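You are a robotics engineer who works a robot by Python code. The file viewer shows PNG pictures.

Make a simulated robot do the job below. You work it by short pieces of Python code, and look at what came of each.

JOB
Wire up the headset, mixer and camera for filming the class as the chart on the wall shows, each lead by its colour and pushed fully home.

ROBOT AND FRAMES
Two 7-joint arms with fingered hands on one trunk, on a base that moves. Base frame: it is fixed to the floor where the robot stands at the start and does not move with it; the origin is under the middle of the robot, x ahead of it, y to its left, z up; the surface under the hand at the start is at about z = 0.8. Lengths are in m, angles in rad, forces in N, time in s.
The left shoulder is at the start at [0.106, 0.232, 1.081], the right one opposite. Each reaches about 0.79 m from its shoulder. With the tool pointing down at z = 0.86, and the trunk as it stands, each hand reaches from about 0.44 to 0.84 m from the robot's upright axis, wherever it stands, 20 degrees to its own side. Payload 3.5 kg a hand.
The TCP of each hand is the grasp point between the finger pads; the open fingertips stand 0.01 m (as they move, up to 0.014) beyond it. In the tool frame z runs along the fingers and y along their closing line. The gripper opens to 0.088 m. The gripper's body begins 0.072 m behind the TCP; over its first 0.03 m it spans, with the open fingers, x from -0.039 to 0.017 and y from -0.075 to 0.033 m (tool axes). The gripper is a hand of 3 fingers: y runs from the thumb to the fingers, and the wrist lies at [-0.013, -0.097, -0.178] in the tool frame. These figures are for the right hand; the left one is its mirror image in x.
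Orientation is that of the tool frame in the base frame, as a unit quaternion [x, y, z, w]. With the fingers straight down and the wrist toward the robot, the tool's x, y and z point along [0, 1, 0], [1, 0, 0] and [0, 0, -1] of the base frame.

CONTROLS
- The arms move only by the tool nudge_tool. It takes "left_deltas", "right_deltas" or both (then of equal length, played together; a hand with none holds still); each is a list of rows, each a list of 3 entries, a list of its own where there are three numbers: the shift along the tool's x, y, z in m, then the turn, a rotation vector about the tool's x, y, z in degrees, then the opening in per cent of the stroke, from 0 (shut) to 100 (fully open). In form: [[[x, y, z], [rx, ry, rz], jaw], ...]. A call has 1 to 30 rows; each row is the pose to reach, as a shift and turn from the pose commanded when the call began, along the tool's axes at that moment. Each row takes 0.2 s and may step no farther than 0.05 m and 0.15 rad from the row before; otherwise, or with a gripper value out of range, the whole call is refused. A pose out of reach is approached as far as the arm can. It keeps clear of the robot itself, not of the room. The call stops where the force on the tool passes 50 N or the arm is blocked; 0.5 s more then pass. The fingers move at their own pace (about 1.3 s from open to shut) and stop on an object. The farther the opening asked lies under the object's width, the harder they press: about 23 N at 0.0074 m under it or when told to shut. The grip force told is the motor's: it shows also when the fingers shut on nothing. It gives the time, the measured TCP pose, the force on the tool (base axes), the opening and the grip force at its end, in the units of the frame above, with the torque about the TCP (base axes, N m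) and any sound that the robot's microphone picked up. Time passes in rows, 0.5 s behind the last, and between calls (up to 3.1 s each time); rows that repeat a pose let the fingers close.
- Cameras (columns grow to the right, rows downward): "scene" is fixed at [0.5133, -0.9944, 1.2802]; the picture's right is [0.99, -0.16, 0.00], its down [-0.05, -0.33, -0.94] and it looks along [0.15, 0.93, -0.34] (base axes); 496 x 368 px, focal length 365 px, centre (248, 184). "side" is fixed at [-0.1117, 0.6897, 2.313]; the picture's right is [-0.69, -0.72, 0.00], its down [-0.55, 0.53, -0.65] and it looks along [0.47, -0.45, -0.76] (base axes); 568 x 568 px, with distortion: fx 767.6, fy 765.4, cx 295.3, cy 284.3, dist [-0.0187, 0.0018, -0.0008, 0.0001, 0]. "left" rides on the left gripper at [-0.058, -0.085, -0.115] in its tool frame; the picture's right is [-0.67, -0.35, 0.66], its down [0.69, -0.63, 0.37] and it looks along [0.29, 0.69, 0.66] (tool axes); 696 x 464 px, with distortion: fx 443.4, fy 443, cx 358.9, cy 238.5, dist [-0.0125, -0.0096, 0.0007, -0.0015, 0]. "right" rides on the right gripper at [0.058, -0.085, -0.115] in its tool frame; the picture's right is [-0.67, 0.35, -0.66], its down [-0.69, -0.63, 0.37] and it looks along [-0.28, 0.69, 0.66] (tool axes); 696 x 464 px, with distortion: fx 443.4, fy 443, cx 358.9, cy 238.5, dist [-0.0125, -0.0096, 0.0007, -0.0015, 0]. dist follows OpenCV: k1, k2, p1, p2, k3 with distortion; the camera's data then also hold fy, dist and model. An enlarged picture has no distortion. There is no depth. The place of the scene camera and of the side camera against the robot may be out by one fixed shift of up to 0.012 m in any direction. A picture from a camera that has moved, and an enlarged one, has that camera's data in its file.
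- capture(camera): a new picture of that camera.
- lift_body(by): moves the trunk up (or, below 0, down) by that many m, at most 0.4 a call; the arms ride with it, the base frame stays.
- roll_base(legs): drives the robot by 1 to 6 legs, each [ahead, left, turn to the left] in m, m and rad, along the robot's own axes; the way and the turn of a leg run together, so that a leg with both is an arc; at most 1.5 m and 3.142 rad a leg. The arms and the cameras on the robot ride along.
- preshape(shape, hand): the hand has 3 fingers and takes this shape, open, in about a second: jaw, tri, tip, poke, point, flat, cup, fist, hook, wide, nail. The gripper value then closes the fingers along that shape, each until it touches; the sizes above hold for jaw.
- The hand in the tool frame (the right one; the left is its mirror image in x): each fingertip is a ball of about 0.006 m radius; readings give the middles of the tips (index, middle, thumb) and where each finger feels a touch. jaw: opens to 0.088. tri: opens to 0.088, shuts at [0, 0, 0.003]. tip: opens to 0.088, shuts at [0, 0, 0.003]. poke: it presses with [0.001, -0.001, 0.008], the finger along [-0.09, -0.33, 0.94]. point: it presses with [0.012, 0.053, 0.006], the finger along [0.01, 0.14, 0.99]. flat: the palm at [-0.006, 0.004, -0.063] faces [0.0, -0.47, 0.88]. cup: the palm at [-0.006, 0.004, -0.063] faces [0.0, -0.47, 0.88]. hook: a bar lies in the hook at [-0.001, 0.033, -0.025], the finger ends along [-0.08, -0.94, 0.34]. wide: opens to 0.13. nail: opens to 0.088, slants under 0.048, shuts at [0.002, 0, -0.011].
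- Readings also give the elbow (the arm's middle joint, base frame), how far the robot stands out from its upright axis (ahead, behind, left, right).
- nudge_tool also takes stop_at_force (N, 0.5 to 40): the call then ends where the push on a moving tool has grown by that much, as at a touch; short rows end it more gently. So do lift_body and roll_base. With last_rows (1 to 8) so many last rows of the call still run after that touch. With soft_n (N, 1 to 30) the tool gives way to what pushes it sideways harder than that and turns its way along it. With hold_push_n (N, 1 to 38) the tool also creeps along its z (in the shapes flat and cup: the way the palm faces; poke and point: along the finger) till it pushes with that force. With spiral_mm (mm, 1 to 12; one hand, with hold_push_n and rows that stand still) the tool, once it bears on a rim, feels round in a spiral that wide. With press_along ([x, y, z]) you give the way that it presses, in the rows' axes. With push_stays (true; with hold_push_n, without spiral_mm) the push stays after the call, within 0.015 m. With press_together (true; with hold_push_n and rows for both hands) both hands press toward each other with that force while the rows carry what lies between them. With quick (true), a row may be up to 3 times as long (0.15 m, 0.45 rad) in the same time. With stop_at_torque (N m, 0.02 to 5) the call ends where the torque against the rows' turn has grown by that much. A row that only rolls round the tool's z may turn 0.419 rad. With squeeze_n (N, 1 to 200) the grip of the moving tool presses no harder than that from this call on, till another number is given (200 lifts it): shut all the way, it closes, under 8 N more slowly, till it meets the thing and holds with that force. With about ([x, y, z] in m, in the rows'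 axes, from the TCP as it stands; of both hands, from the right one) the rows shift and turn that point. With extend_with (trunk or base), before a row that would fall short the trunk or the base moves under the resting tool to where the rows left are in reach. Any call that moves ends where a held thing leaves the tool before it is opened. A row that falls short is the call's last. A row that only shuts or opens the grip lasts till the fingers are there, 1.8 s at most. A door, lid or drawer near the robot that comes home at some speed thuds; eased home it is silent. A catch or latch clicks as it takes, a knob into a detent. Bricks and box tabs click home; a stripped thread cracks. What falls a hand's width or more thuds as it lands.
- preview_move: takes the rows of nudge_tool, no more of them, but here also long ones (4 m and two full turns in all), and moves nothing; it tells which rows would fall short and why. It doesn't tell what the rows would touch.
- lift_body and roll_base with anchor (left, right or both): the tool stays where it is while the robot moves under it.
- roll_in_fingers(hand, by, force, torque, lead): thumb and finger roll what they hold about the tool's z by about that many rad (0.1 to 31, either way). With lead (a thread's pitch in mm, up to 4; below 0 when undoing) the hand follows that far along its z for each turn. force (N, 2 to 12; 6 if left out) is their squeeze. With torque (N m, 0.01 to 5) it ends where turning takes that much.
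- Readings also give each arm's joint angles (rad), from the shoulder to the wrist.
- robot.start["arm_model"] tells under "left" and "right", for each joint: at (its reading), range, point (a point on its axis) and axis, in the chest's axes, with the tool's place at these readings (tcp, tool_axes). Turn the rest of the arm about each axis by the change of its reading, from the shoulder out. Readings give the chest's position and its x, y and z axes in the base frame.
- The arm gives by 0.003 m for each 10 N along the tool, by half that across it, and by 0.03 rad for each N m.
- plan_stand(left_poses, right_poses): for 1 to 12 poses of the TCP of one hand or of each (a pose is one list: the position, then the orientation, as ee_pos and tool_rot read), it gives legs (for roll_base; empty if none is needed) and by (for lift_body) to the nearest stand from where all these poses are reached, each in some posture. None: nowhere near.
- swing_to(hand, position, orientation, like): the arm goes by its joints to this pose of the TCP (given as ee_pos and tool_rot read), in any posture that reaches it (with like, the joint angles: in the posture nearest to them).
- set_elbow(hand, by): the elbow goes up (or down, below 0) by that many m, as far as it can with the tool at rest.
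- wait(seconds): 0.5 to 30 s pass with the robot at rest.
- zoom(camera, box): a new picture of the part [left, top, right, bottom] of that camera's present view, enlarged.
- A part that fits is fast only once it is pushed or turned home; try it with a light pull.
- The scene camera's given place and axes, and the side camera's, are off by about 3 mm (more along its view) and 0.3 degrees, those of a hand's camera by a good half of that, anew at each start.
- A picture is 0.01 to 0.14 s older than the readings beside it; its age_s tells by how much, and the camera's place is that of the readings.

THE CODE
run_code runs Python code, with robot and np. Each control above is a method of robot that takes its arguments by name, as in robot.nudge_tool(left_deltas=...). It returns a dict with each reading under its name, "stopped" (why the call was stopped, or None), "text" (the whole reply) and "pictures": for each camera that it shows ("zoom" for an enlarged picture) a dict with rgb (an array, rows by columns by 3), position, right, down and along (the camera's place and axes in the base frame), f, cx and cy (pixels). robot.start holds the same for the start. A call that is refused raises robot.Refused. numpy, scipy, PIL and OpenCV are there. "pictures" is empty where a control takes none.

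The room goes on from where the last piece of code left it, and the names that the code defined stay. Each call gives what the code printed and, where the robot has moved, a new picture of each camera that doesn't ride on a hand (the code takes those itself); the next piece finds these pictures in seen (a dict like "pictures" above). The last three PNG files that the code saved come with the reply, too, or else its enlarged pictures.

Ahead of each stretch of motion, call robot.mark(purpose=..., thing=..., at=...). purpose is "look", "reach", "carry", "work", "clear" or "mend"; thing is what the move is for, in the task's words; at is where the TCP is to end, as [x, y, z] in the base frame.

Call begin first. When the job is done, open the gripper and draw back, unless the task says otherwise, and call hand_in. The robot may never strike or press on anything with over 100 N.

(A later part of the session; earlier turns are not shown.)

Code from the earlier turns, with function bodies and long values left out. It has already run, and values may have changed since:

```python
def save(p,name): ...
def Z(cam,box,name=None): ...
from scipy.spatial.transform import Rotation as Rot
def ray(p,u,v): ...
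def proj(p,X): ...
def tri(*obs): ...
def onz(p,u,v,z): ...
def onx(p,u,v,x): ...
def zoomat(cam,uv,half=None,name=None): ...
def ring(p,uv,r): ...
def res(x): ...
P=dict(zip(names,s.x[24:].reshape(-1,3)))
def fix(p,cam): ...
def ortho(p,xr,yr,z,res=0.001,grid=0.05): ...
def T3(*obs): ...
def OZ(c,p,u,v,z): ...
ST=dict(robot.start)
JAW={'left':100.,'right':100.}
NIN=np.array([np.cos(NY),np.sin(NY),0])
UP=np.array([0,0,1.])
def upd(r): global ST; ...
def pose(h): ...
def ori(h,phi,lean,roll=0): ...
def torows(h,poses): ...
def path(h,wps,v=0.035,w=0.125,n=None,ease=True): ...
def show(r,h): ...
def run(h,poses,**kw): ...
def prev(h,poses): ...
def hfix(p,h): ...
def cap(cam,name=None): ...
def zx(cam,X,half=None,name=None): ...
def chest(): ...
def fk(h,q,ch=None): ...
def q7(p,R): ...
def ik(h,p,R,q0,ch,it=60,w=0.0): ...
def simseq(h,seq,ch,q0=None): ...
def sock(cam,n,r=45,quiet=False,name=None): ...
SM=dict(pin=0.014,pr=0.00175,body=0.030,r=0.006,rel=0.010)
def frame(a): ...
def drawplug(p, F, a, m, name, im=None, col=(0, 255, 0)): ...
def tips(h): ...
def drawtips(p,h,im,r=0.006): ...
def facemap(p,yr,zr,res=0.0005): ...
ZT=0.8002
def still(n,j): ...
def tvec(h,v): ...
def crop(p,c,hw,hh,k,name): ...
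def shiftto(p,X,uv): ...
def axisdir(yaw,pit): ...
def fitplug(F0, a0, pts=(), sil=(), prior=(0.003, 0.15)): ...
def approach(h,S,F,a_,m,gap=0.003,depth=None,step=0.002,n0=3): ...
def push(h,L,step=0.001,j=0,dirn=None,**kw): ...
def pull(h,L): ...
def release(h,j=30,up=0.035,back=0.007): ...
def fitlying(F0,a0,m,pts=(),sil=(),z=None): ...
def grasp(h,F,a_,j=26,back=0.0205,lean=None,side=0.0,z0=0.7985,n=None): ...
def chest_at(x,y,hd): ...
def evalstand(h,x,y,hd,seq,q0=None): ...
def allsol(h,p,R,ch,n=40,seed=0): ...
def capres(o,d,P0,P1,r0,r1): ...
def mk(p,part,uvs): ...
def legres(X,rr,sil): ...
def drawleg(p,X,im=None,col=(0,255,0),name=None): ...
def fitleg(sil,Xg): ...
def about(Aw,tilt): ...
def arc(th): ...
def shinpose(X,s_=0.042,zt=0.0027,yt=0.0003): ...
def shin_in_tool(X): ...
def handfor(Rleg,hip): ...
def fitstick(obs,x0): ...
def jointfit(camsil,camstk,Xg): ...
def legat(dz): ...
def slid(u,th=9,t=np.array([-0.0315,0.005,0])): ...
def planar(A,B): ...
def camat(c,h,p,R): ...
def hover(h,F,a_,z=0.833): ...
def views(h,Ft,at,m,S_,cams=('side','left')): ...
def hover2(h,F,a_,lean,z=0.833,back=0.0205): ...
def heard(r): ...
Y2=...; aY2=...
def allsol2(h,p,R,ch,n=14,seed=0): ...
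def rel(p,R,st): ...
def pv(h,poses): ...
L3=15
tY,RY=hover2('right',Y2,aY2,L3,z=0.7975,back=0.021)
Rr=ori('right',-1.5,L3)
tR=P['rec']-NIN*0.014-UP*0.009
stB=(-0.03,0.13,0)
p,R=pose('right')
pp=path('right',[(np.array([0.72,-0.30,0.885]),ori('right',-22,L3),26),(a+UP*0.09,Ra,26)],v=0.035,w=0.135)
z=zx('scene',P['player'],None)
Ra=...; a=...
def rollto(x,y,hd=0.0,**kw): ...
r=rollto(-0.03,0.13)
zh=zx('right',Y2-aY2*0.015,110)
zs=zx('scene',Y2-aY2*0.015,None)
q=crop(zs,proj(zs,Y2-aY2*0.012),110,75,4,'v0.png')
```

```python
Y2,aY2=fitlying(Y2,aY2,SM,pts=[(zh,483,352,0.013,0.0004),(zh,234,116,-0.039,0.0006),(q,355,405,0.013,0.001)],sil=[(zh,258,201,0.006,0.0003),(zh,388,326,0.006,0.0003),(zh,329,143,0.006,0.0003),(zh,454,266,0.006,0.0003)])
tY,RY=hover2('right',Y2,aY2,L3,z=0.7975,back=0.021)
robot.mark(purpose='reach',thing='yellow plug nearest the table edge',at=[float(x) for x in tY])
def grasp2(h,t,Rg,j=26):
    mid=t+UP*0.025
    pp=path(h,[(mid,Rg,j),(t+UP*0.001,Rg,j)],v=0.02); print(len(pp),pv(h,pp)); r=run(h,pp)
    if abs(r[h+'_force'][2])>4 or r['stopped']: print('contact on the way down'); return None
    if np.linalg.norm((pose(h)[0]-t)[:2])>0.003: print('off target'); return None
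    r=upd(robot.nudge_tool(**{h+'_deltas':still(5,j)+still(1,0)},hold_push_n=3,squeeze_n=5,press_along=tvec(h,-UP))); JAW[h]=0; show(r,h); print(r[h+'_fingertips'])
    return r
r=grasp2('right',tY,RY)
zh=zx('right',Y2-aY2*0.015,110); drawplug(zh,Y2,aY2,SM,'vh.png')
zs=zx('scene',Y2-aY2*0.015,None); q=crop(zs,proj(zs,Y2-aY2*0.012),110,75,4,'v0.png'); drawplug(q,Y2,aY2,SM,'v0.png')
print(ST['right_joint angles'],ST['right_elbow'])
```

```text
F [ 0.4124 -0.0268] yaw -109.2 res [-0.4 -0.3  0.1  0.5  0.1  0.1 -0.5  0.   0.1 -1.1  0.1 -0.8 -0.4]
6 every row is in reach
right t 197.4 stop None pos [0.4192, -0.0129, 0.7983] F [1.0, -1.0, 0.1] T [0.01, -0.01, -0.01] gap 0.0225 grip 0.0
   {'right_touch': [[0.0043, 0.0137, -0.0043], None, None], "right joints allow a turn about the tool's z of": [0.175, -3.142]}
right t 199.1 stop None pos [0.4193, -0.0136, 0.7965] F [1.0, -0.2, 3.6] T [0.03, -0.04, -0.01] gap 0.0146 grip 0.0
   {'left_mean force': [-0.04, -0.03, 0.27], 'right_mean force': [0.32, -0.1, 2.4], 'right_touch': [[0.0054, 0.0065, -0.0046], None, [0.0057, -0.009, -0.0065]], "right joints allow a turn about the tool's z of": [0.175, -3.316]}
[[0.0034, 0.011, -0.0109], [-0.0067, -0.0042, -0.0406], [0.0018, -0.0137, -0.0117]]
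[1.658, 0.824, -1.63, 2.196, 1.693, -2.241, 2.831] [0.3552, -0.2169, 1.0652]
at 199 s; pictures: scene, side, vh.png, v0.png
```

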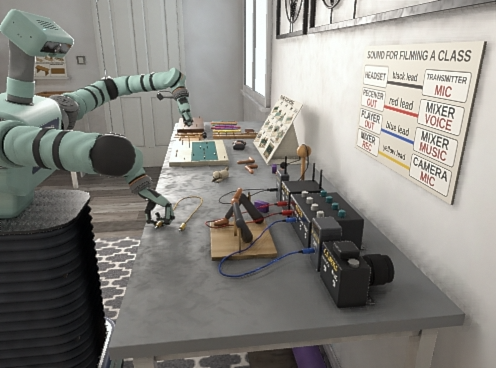

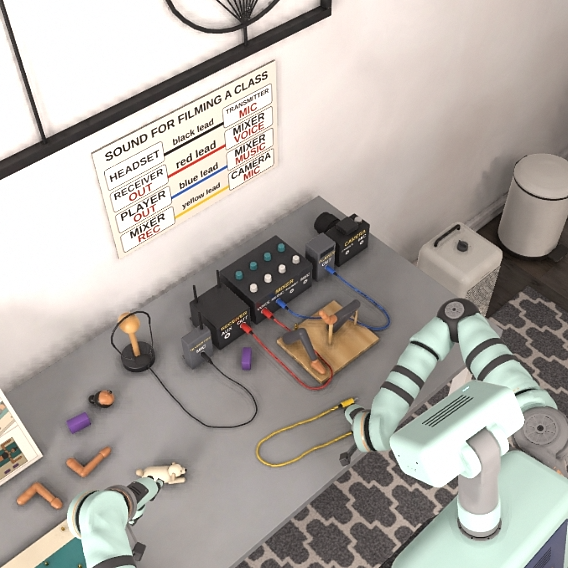

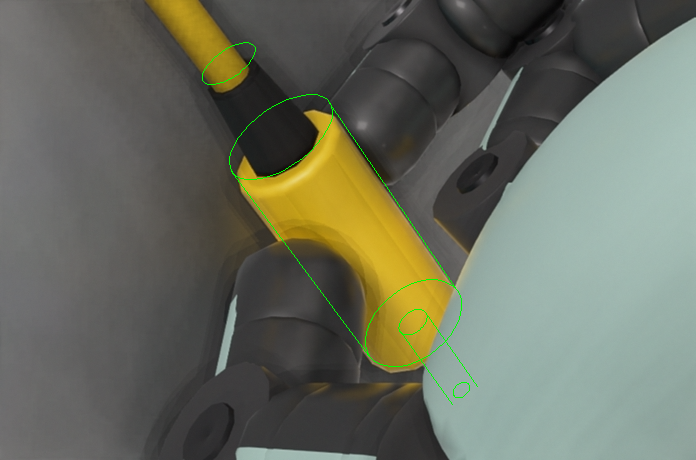

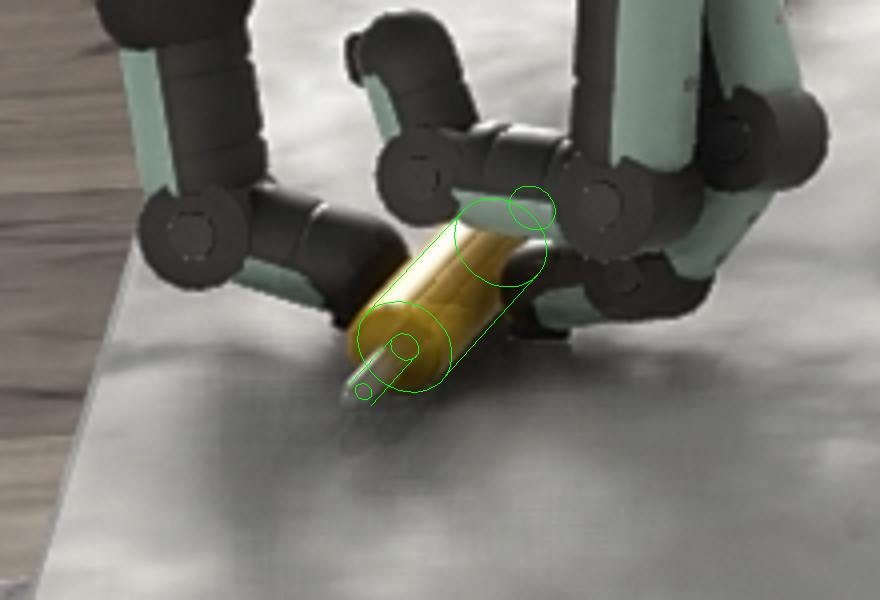

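```python
p,R=pose('right'); FtY=R.inv().apply(Y2+aY2*0.001-p); atY=R.inv().apply(aY2); print(FtY,atY)
Rr=ori('right',-1.5,L3)
tp=P['rec']-NIN*(0.013+0.009)-Rr.apply(FtY); print(tp)
robot.mark(purpose='carry',thing='yellow plug to mixer REC',at=[float(x) for x in tp])
pp=[(p,R,0),(p+UP*0.004,R,0),(p+UP*0.012,R,0),(p+UP*0.022+[0,-0.003,0],ori('right',-106,L3),0),(p+UP*0.035+[0,-0.012,0],ori('right',-101,L3),0),(p+UP*0.047+[0,-0.025,0],ori('right',-96,L3),0),(p+UP*0.054+[0,-0.034,0],ori('right',-93,L3),0)]
print(pv('right',pp))
r=run('right',pp,squeeze_n=20)
print(r['right_fingertips'],r['right_joint angles'])
p1,R1=pose('right'); Fw=p1+R1.apply(FtY); aw=R1.apply(atY)
zh=zx('right',Fw-aw*0.015,110); drawplug(zh,Fw,aw,SM,'vh.png')
zs=zx('scene',[0.46,0.0,0.82],None,'v0.png')
```

```text
[-0.0177 -0.0021 -0.0053] [-0.9655  0.004   0.2604]
[ 0.7541 -0.2016  0.8295]
every row is in reach
right t 201.2 stop None pos [0.4197, -0.0476, 0.8481] F [0.4, -0.2, -0.6] T [-0.03, -0.02, -0.01] gap 0.0063 grip 8.8
   {'right_touch': [[0.002, 0.0039, -0.0101], None, [0.0015, -0.0077, -0.0107]], "right joints allow a turn about the tool's z of": [0.349, -2.793]}
[[0.0025, 0.0069, -0.0112], [-0.0074, -0.0023, -0.0497], [0.003, -0.0122, -0.0118]] [1.607, 1.101, -1.457, 2.402, 1.529, -2.084, 2.356]
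at 201 s; pictures: scene, side, vh.png, v0.png
```

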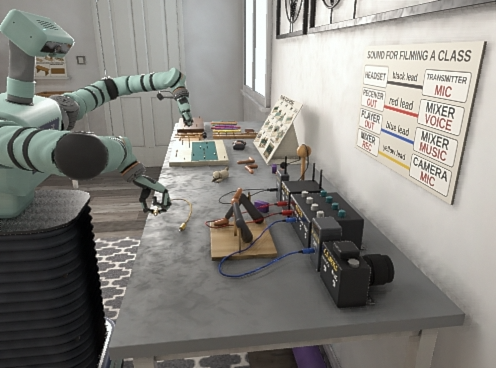

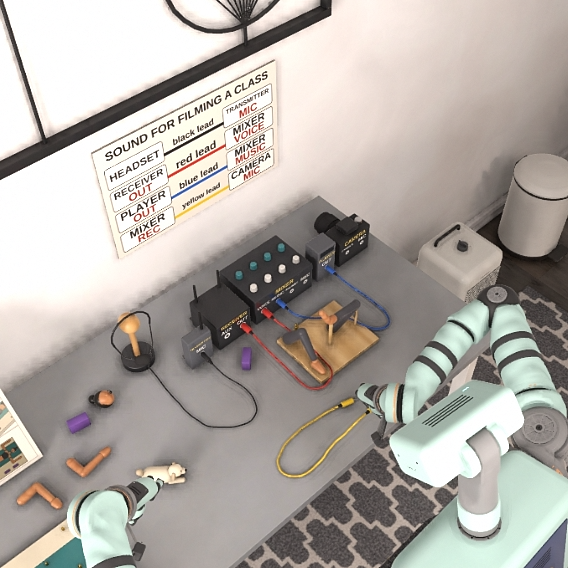

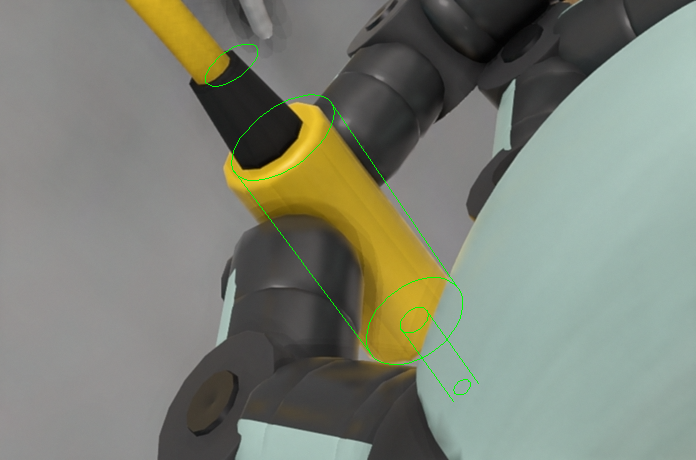

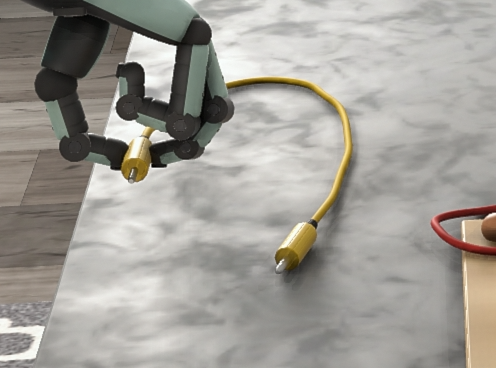

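```python
r=rollto(0.055,-0.06); show(r,'right')
zs=zx('scene',[0.48,-0.06,0.82],60,'v0.png')
zd=zx('side',[0.5,-0.1,0.81],75,'v1.png')
```

```text
[0.0518, -0.0589, 0.002] None
right t 203.5 stop None pos [0.4993, -0.2369, 0.8504] F [-0.8, 0.4, -1.0] T [0.0, -0.02, -0.03] gap 0.0066 grip 9.1
   {'right_touch': [[0.0021, 0.0044, -0.0111], None, [0.0013, -0.0083, -0.0111]]}
at 204 s; pictures: scene, side, v0.png, v1.png
```

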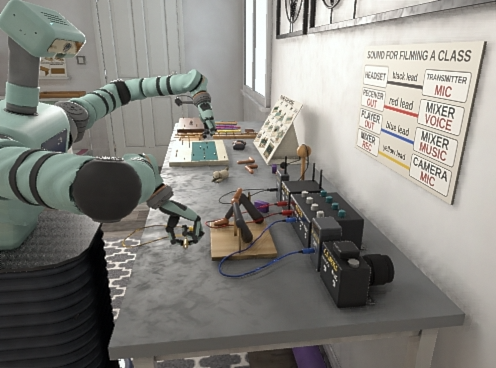

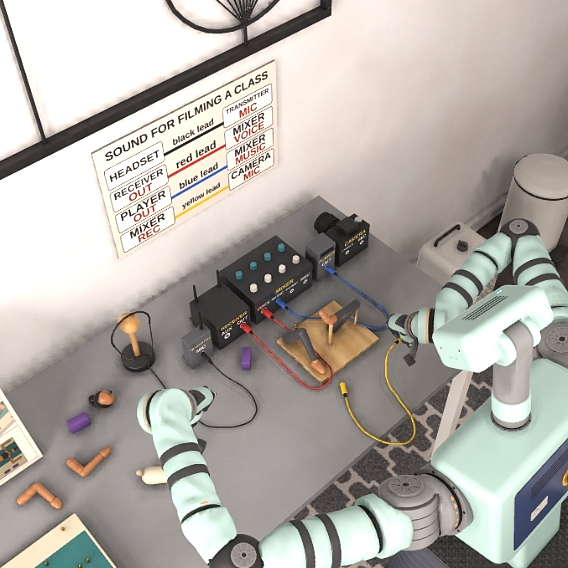

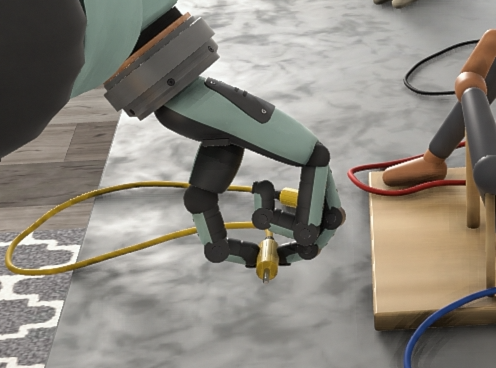

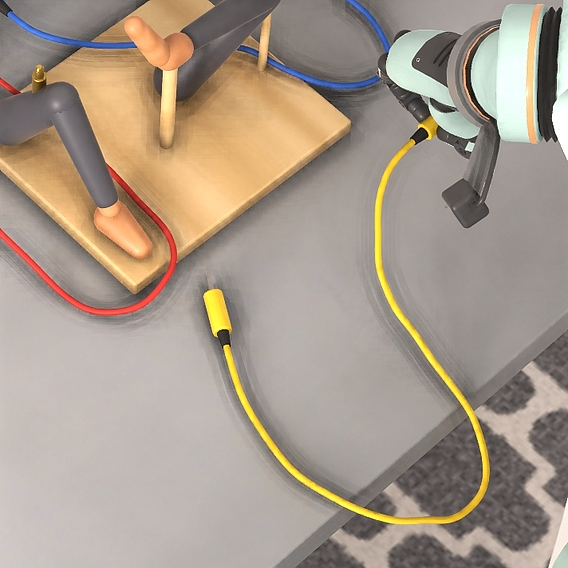

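```python
r=rollto(0.118,-0.18); show(r,'right')
zs=zx('scene',[0.52,-0.2,0.82],75,'v0.png')
zd=zx('side',[0.52,-0.17,0.81],85,'v1.png')
```

```text
[0.1159, -0.18, -0.0] None
right t 205.4 stop None pos [0.5641, -0.353, 0.8498] F [0.9, 0.7, -0.4] T [-0.02, 0.01, 0.01] gap 0.0066 grip 9.1
   {'right_touch': [[0.0032, 0.0039, -0.0109], None, [0.0026, -0.0084, -0.0104]]}
at 206 s; pictures: scene, side, v0.png, v1.png
```

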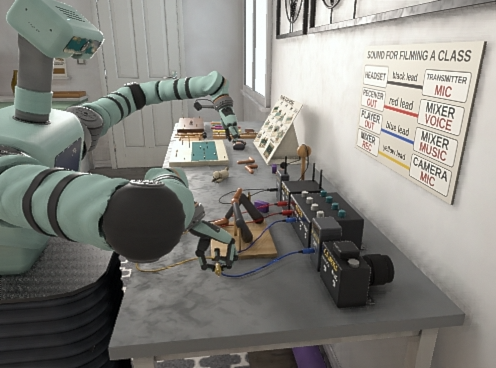

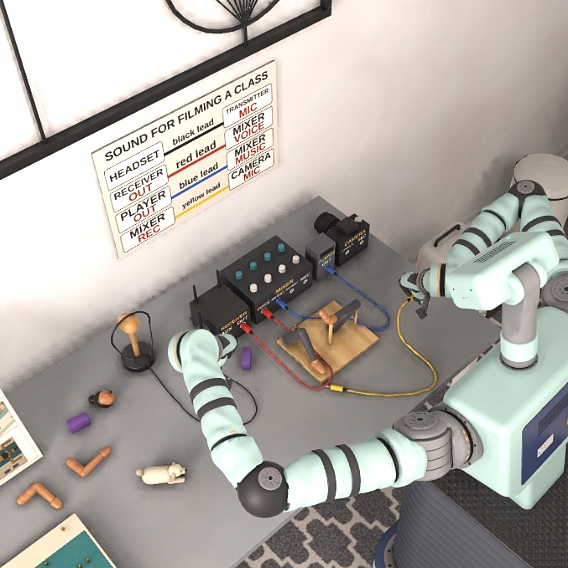

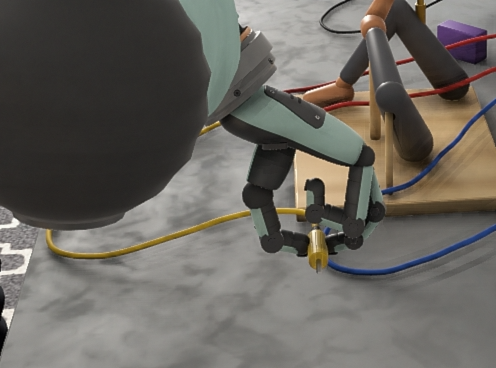

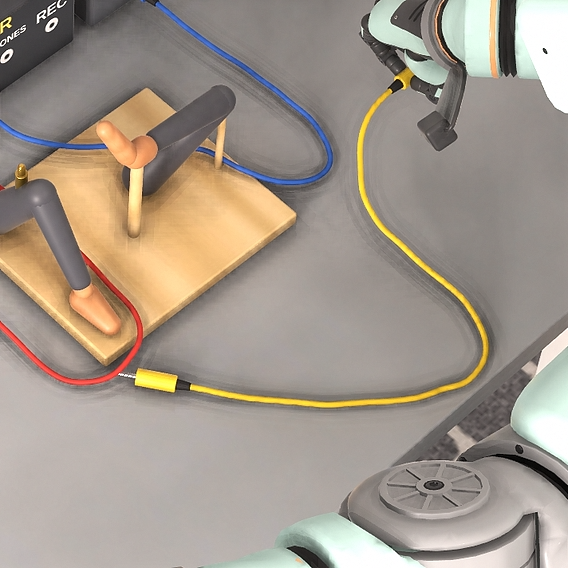

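```python
pp=path('right',[(np.array([0.65,-0.378,0.86]),ori('right',-50,L3),0),(np.array([0.728,-0.335,0.872]),ori('right',-10,L3),0)],v=0.03,w=0.13)
print(len(pp),pv('right',pp))
r=run('right',pp); print(r['right_elbow'],r['right_joint angles'])
zs=zx('scene',[0.58,-0.22,0.82],75,'v0.png')
zd=zx('side',[0.58,-0.17,0.81],85,'v1.png')
```

```text
13 every row is in reach
right t 208.6 stop None pos [0.7287, -0.3358, 0.8727] F [0.0, 0.4, -0.3] T [-0.02, 0.0, -0.01] gap 0.0065 grip 8.9
   {'right_touch': [[0.0051, 0.0039, -0.0109], None, [0.0021, -0.008, -0.012]], "right joints allow a turn about the tool's z of": [2.269, -3.665]}
[0.4517, -0.608, 1.0583] [1.449, 1.105, -1.141, 1.581, 2.039, -1.014, -0.518]
at 209 s; pictures: scene, side, v0.png, v1.png
```

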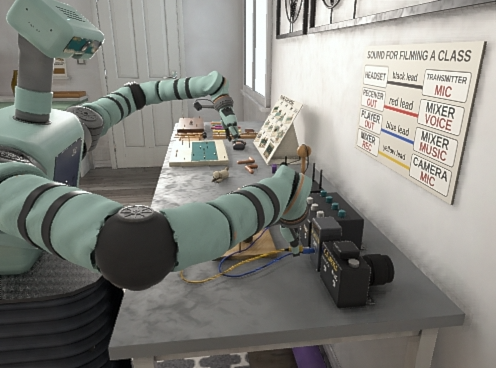

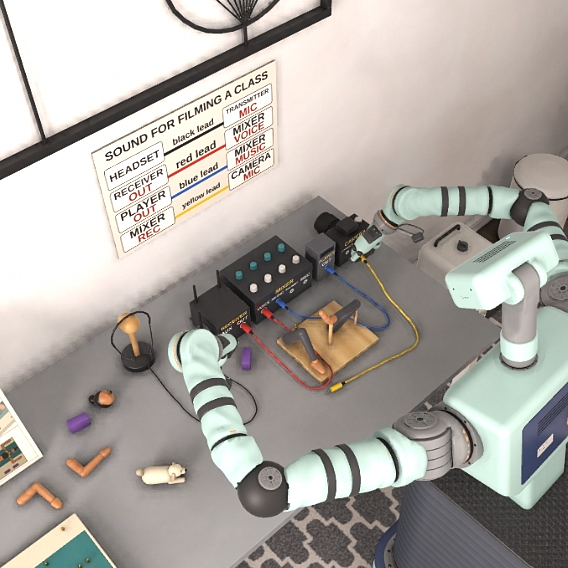

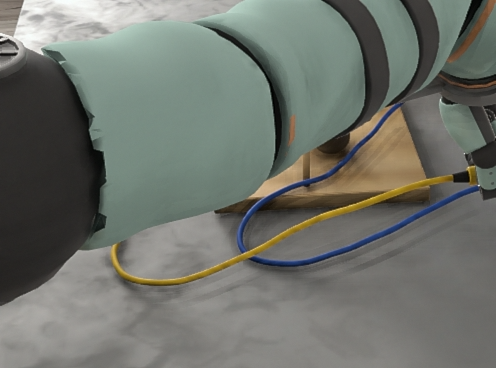

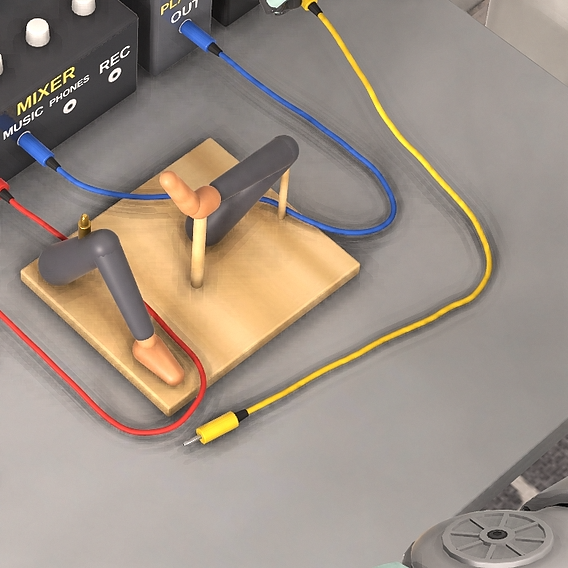

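```python
Yf=onz(zd,207,433,ZT+0.006); print(Yf,onz(zd,184,444,ZT+0.006),onz(zd,248,411,ZT+0.006))
zd2=zx('side',[0.535,-0.05,0.806],None,'v1.png')
print(proj(cap('left'),[0.53,-0.04,0.806]))
zl=zx('left',[0.545,-0.05,0.806],100,'v2.png')
```

```text
[ 0.5321 -0.0411  0.8062] [ 0.5369 -0.0233  0.8062] [ 0.5249 -0.0747  0.8062]
[627.5519   7.0102]
at 209 s; pictures: v1.png, v2.png
```

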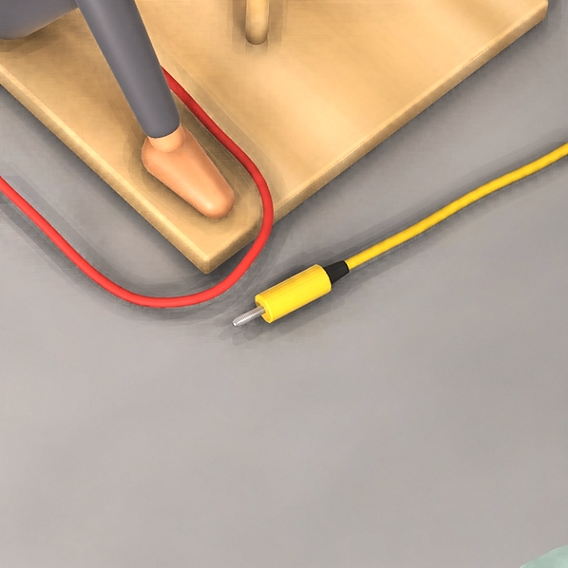

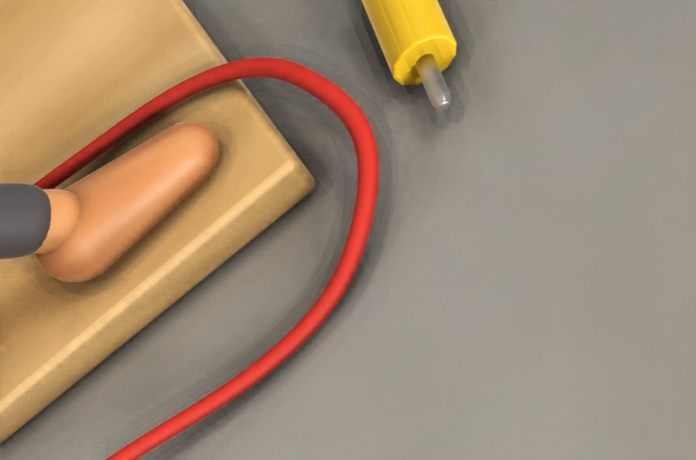

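```python
Y1,aY1=fitlying([0.533,-0.037],axisdir(np.radians(77),0),SM,pts=[(zd2,234,323,0.013,0.0005),(zd2,263,309,0,0.0005),(zd2,348,266,-0.039,0.0005),(zl,443,104,0.013,0.0007),(zl,425,60,0.0,0.0007)])
print('board corner',onz(zd2,205,268,0.809),onz(zl,310,178,0.809),' edge',onz(zd2,400,128,0.809),onz(zd2,546,2,0.809))
for uv in [(268,215),(255,252),(225,285),(180,301)]: print('red',onz(zd2,*uv,0.809).round(4))
for uv in [(250,68),(320,85),(365,140),(362,220)]: print('red L',onz(zl,*uv,0.809).round(4))
ortho(zd,(0.42,0.78),(-0.38,0.04),0.805,res=0.0005).save('a.png')
print(Y1-aY1*0.0205)
```

```text
F [ 0.5346 -0.0367] yaw 74.6 res [ 1.3  2.4 -0.6  1.1  2.1 -0.5  0.4  0.1  0.1 -1.7 -1.9  1.8 -1.9 -2.3  2.3]
board corner [ 0.561  -0.0318  0.809 ] [ 0.5655 -0.0318  0.809 ]  edge [ 0.5539 -0.1349  0.809 ] [ 0.5555 -0.2233  0.809 ]
red [ 0.5613 -0.0672  0.809 ]
red [ 0.5527 -0.0512  0.809 ]
red [ 0.5501 -0.0319  0.809 ]
red [ 0.557  -0.0141  0.809 ]
red L [ 0.5607 -0.0703  0.809 ]
red L [ 0.5531 -0.051   0.809 ]
red L [ 0.5537 -0.0298  0.809 ]
red L [ 0.5633 -0.013   0.809 ]
[ 0.5292 -0.0565  0.8062]
at 209 s; pictures: a.png
```

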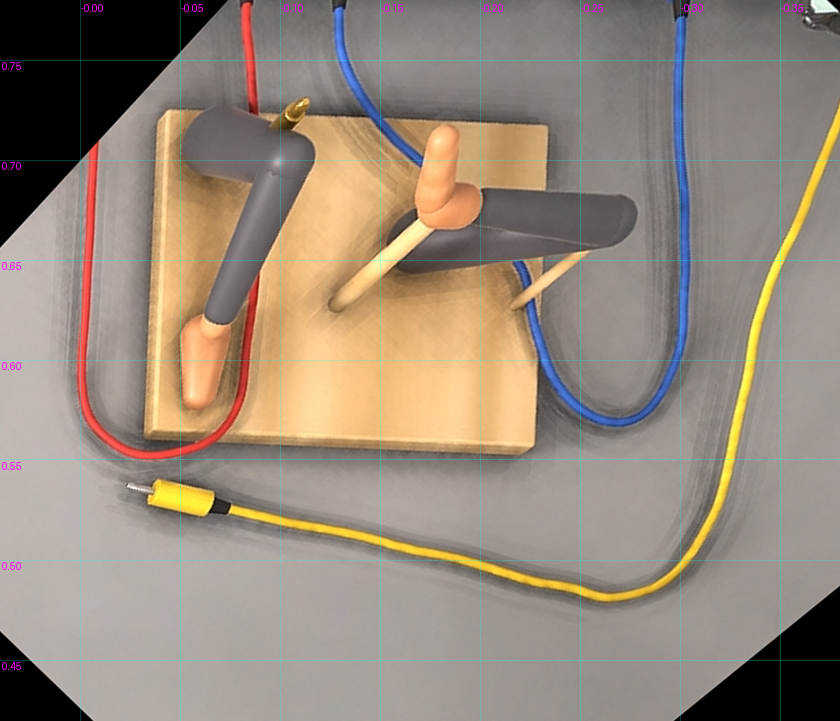

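```python
tpC=P['cammic']-NIN*(0.013+0.009)-Rr.apply(FtY); print(tpC)
base=[(tpC+UP*0.02,Rr,0),(tpC,Rr,0),(tpC+NIN*0.028,Rr,0),(tpC+UP*0.04,Rr,26)]
print(pv('right',base))
for (x,y) in [(0.50,-0.20),(0.48,-0.24),(0.45,-0.26),(0.44,-0.30),(0.50,-0.30)]:
    for phi in (30,50,70,90):
        Rg=ori('right',phi,L3); a=np.array([x,y,0.797])
        seq=base+[(np.array([0.6,-0.35,0.85]),ori('right',phi/2,L3),0),(a+UP*0.04,Rg,26),(a,Rg,26),(a+UP*0.06,Rg,0),(np.array([0.65,-0.31,0.87]),ori('right',phi/2,L3),0),(tp,Rr,0)]
        print((x,y),phi,pv('right',seq)[:130])
```

```text
[ 0.7491 -0.4055  0.8295]
every row is in reach
(0.5, -0.2) 30 every row is in reach
(0.5, -0.2) 50 every row is in reach
(0.5, -0.2) 70 every row is in reach
(0.5, -0.2) 90 every row is in reach
(0.48, -0.24) 30 every row is in reach
(0.48, -0.24) 50 every row is in reach
(0.48, -0.24) 70 every row is in reach
(0.48, -0.24) 90 every row is in reach
(0.45, -0.26) 30 every row is in reach
(0.45, -0.26) 50 every row is in reach
(0.45, -0.26) 70 every row is in reach
(0.45, -0.26) 90 every row is in reach
(0.44, -0.3) 30 every row is in reach
(0.44, -0.3) 50 every row is in reach
(0.44, -0.3) 70 every row is in reach
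(0.44, -0.3) 90 every row is in reach
(0.5, -0.3) 30 every row is in reach
(0.5, -0.3) 50 every row is in reach
(0.5, -0.3) 70 every row is in reach
(0.5, -0.3) 90 every row is in reach
at 209 s; pictures: scene, side
```

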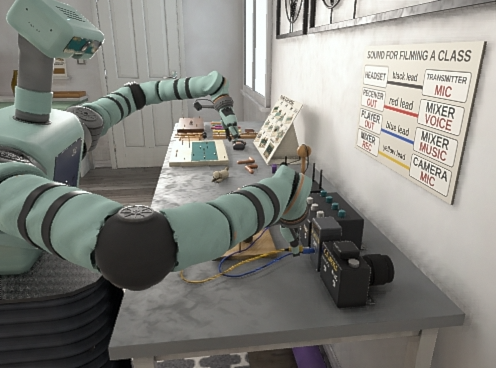

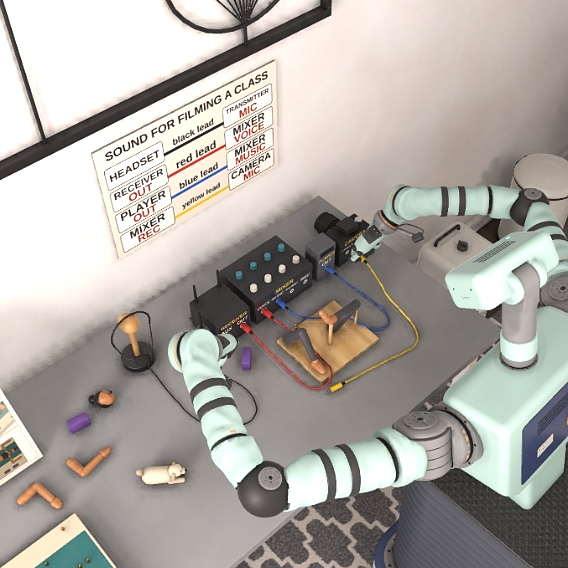

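```python
S=P['cammic']
robot.mark(purpose='carry',thing='yellow plug to camera MIC',at=[float(x) for x in tpC])
pp=path('right',[(np.array([0.738,-0.39,0.842]),ori('right',-3,L3),0),(tpC,Rr,0)],v=0.022)
r=run('right',pp); print(len(pp),r['right_elbow'])
Fw,aw,out=views('right',FtY,atY,SM,S,cams=('scene','left'))
```

```text
right t 210.4 stop None pos [0.7474, -0.4044, 0.8287] F [-0.8, -0.5, 1.1] T [0.0, -0.01, 0.02] gap 0.0068 grip 9.0
   {'right_touch': [[0.0038, 0.0037, -0.011], None, [0.003, -0.0082, -0.0109]], "right joints allow a turn about the tool's z of": [0.698, -3.316]}
5 [0.4447, -0.6111, 1.0257]
Traceback (most recent call last):
  File "code133", line 5, in <module>
    Fw,aw,out=views('right',FtY,atY,SM,S,cams=('scene','left'))
              ~~~~~^^^^^^^^^^^^^^^^^^^^^^^^^^^^^^^^^^^^^^^^^^^^
  File "code95", line 12, in views
    zh=zx(h,Fw-aw*0.02,110); drawplug(zh,Fw,aw,m,'vh.png'); out=[zh]
  File "code12", line 54, in zx
    p=cap(cam); z=zoomat(cam,proj(p,X),half,name)
  File "code12", line 50, in cap
    p=robot.capture(camera=cam)['pictures'][cam]; base[cam]=p
                                                  ~~~~^^^^^
TypeError: list indices must be integers or slices, not str
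at 210 s; pictures: scene, side
```

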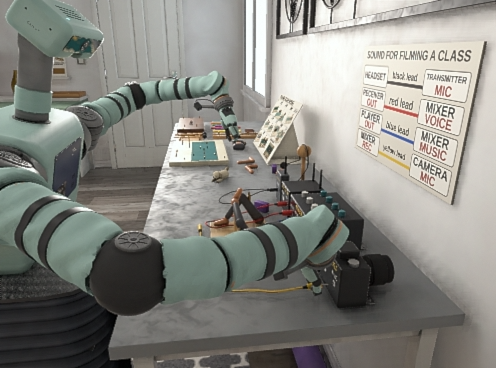

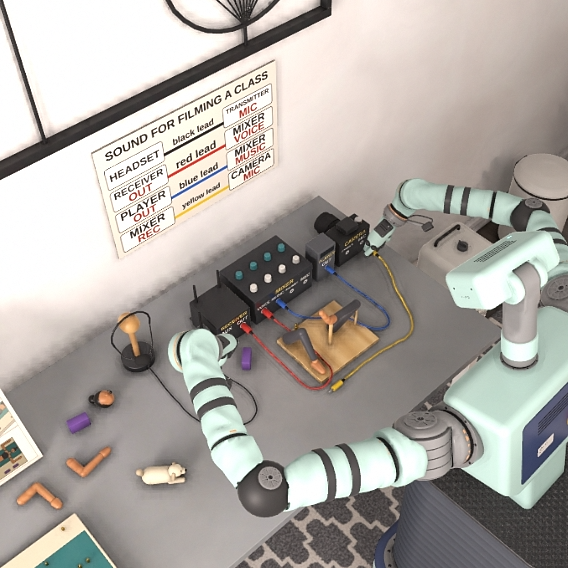

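```python
base={}
Fw,aw,out=views('right',FtY,atY,SM,S,cams=('scene','left'))
```

```text
scene socket [690. 283.] tip [561. 294.] front [410. 306.] end [-49. 343.]
left socket [339. 432.] tip [395. 368.] front [457. 279.] end [651.  -2.]
at 210 s; pictures: vh.png, v0.png, v1.png
```

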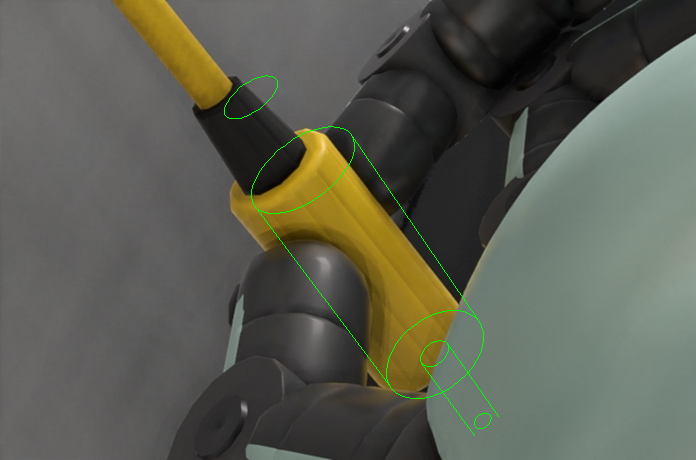

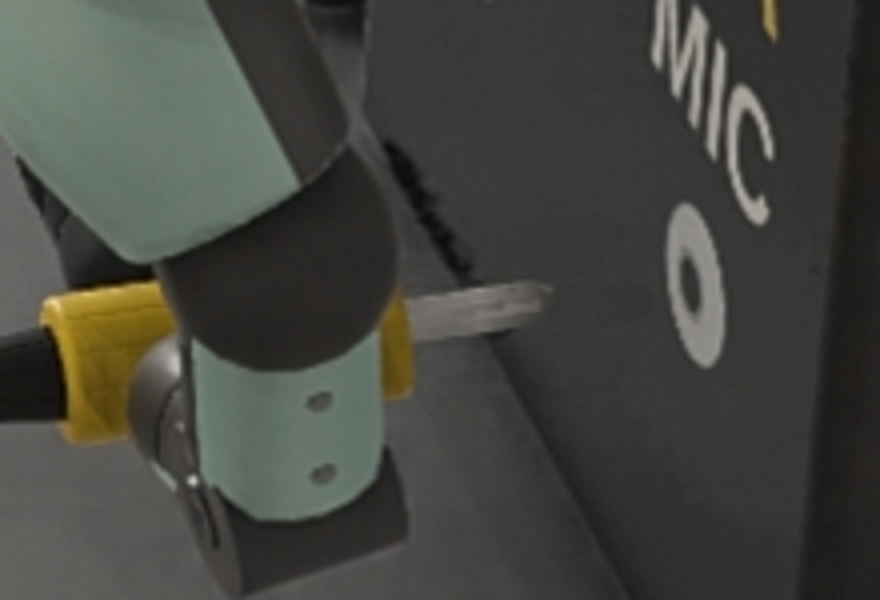

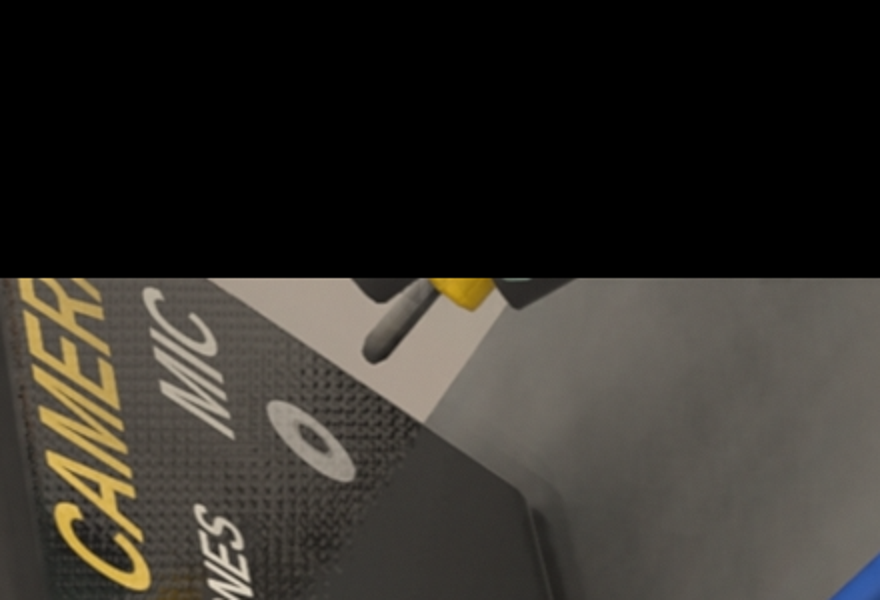

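```python
vh,cs,lc=out
cs2=shiftto(cs,S,(694,285)); lc2=shiftto(lc,S,(311,441))
pts=[(lc2,368,360,0.013,0.0003),(vh,215,93,-0.039,0.0008),(cs2,552,298,0.013,0.0003),(cs2,403,323,0.0,0.0006),(cs2,56,370,-0.029,0.0006)]
sil=[(vh,328,137,0.006,0.001),(vh,459,303,0.006,0.001),(vh,232,212,0.006,0.001),(vh,264,248,0.006,0.001),(lc2,395,300,0.00175,0.0005),(lc2,420,322,0.00175,0.0005)]
Ff,af=fitplug(Fw,aw,pts,sil)
print((Ff+af*0.013-S)*1000)
drawplug(lc2,Ff,af,SM,'a.png'); drawplug(cs2,Ff,af,SM,'b.png'); drawplug(vh,Ff,af,SM,'c.png')
p,R=pose('right'); print(R.inv().apply(Ff-p))
```

```text
F [ 0.7616 -0.4077  0.838 ] yaw -2.2 pitch 4.6 res [ 0.1  0.   0.   0.1  0.1  0.2  0.1  0.   0.1 -0.4 -0.1 -0.4 -0.2  0.1  0.1  0.1  0.3  0.1 -0.   0.3  0.1 -0.5 -0.2 -0.7 -0.1  0.5]
[-12.1719   0.3606  -0.1617]
[-0.0163 -0.0029 -0.0052]
at 210 s; pictures: a.png, b.png, c.png
```

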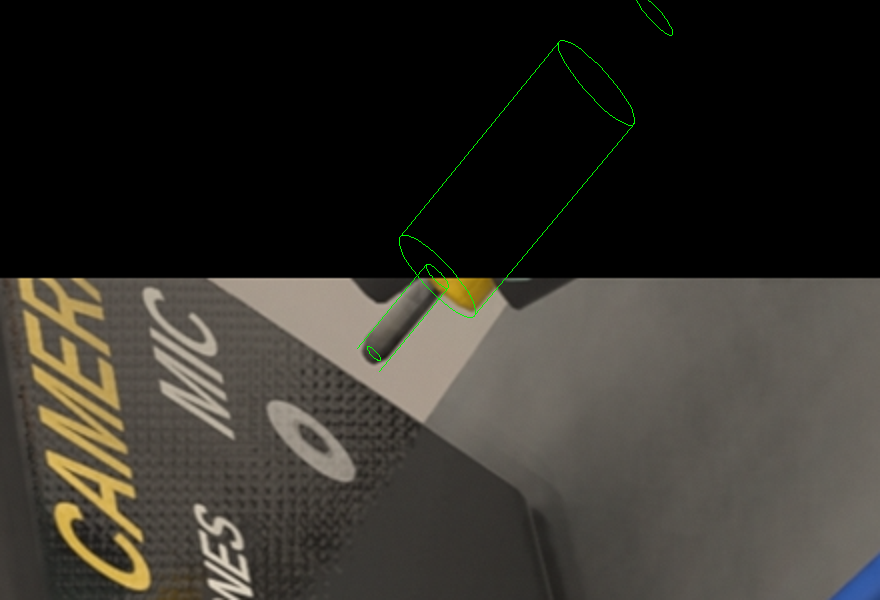

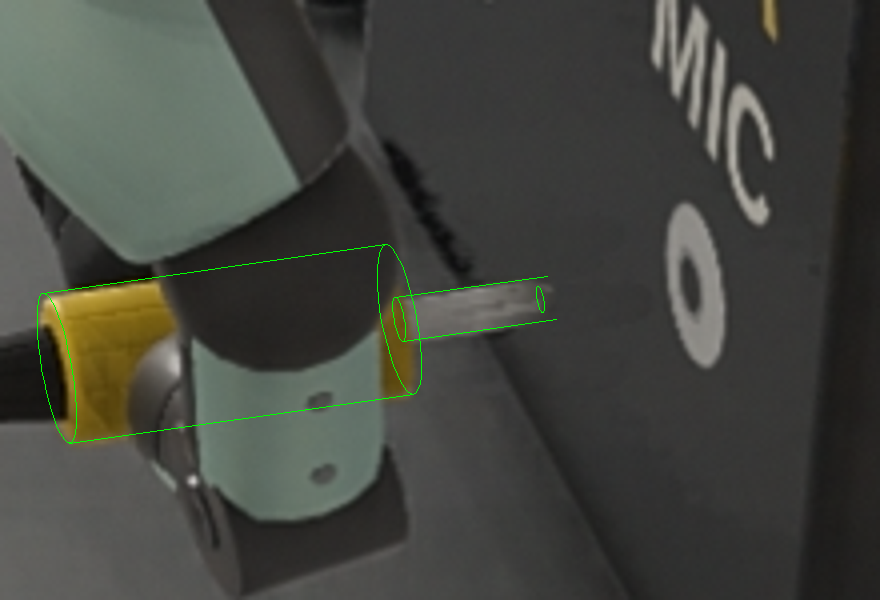

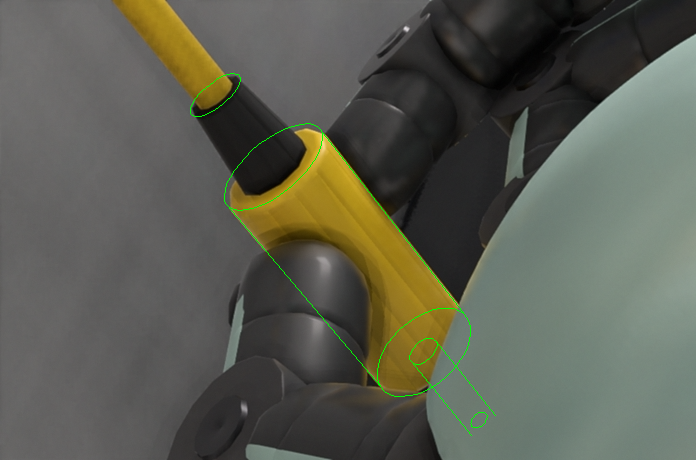

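```python
tip=Ff+af*0.013; a3=axisdir(np.radians(-2.2),np.radians(2.3)); F3=tip-a3*0.013
p,R=pose('right'); FtY=R.inv().apply(Ff-p); atY=R.inv().apply(af)
pp,home=approach('right',S,F3,a3,SM)
robot.mark(purpose='work',thing='yellow plug into camera MIC',at=[float(x) for x in home])
r=run('right',pp[:-1],stop_at_force=4)
print('left to go',(home-pose('right')[0])@NIN)
Fw,aw,out=views('right',FtY,atY,SM,S,cams=('scene','left'))
```

```text
right t 212.7 stop stopped in row 9 (right hand): the force on the tool changed by as much as was asked; the commanded pose now lies on the row's line, as far along as the tool got pos [0.7651, -0.407, 0.8314] F [1.4, -0.9, -0.5] T [-0.01, 0.02, -0.01] gap 0.0053 grip 15.0
   {'right_touch': [[0.0037, 0.0039, -0.01], None, [0.0035, -0.0079, -0.0104]], "right joints allow a turn about the tool's z of": [0.698, -0.873], 'stopped in row 9 (right hand)': "the force on the tool changed by as much as was asked; the commanded pose now lies on the row's line, as far along as the tool got"}
left to go 0.0069859785321993075
scene socket [481. 299.] tip [558. 289.] front [408. 307.] end [-46. 364.]
left socket [433. 340.] tip [393. 365.] front [457. 281.] end [657.  17.]
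at 213 s; pictures: scene, side, vh.png, v0.png, v1.png
```

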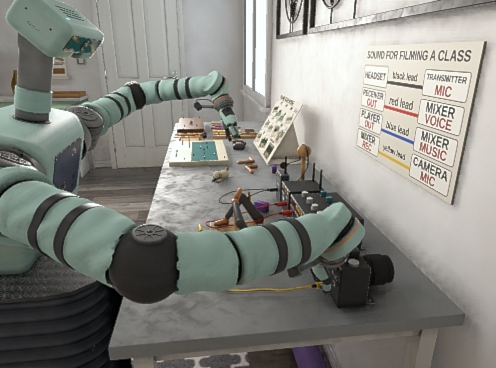

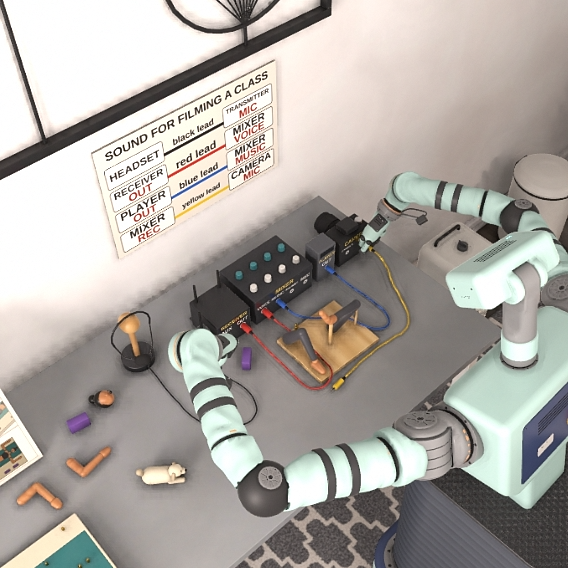

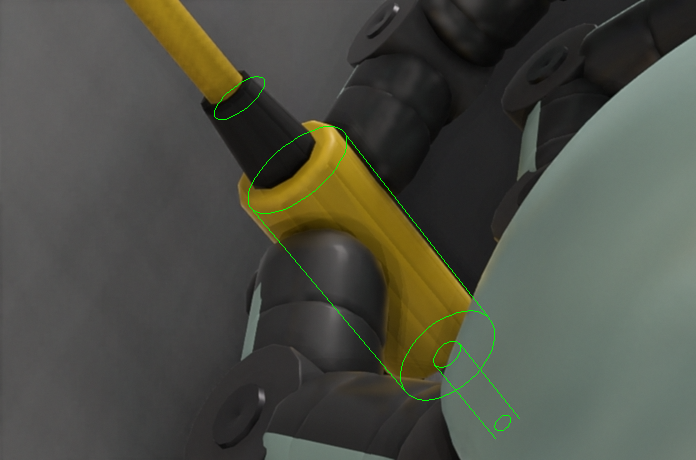

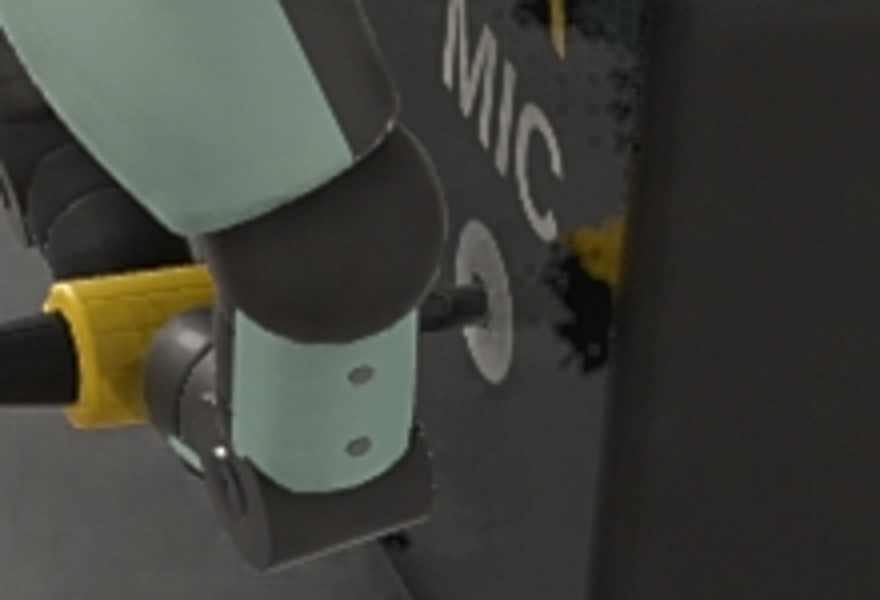

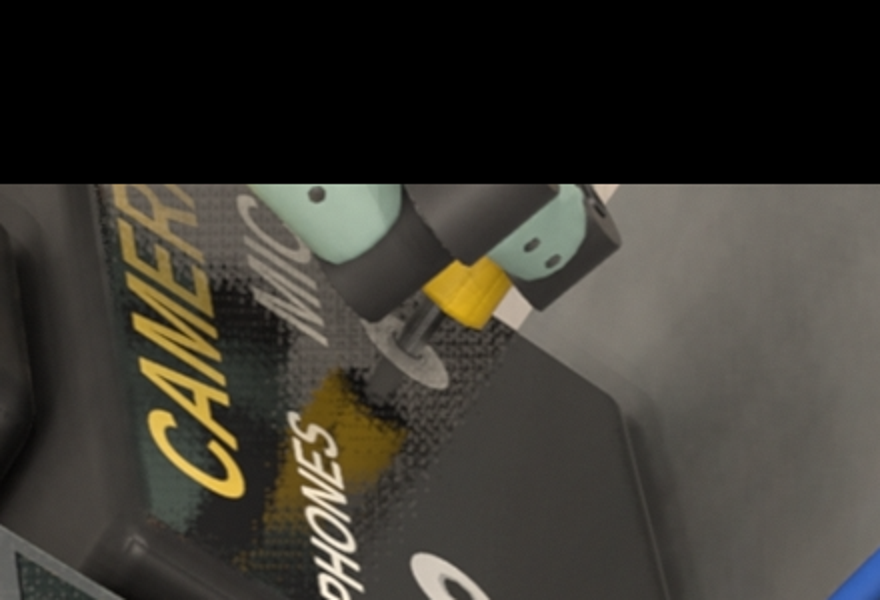

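```python
r=push('right',0.015,stop_at_force=16)
print(heard(r),r['right_fingertips'])
print('left to go',(home-pose('right')[0])@NIN)
Fw,aw,out=views('right',FtY,atY,SM,S,cams=('scene','left'))
```

```text
right t 215.9 stop None pos [0.7766, -0.4052, 0.8297] F [-14.3, 0.9, -0.5] T [-0.04, -0.13, 0.05] gap 0.0057 grip 19.5
   {'right_touch': [[0.0023, 0.0037, -0.009], None, [0.0038, -0.0065, -0.0108]], "right joints allow a turn about the tool's z of": [0.698, -0.524], 'heard': 'snap'}
['heard: snap'] [[0.0033, 0.0068, -0.0101], [-0.0074, -0.0023, -0.0497], [0.0042, -0.0112, -0.0121]]
left to go -0.0044644257763628604
scene socket [361. 307.] tip [558. 289.] front [410. 307.] end [-41. 363.]
left socket [472. 245.] tip [395. 362.] front [457. 280.] end [650.  19.]
at 216 s; pictures: scene, side, vh.png, v0.png, v1.png
```

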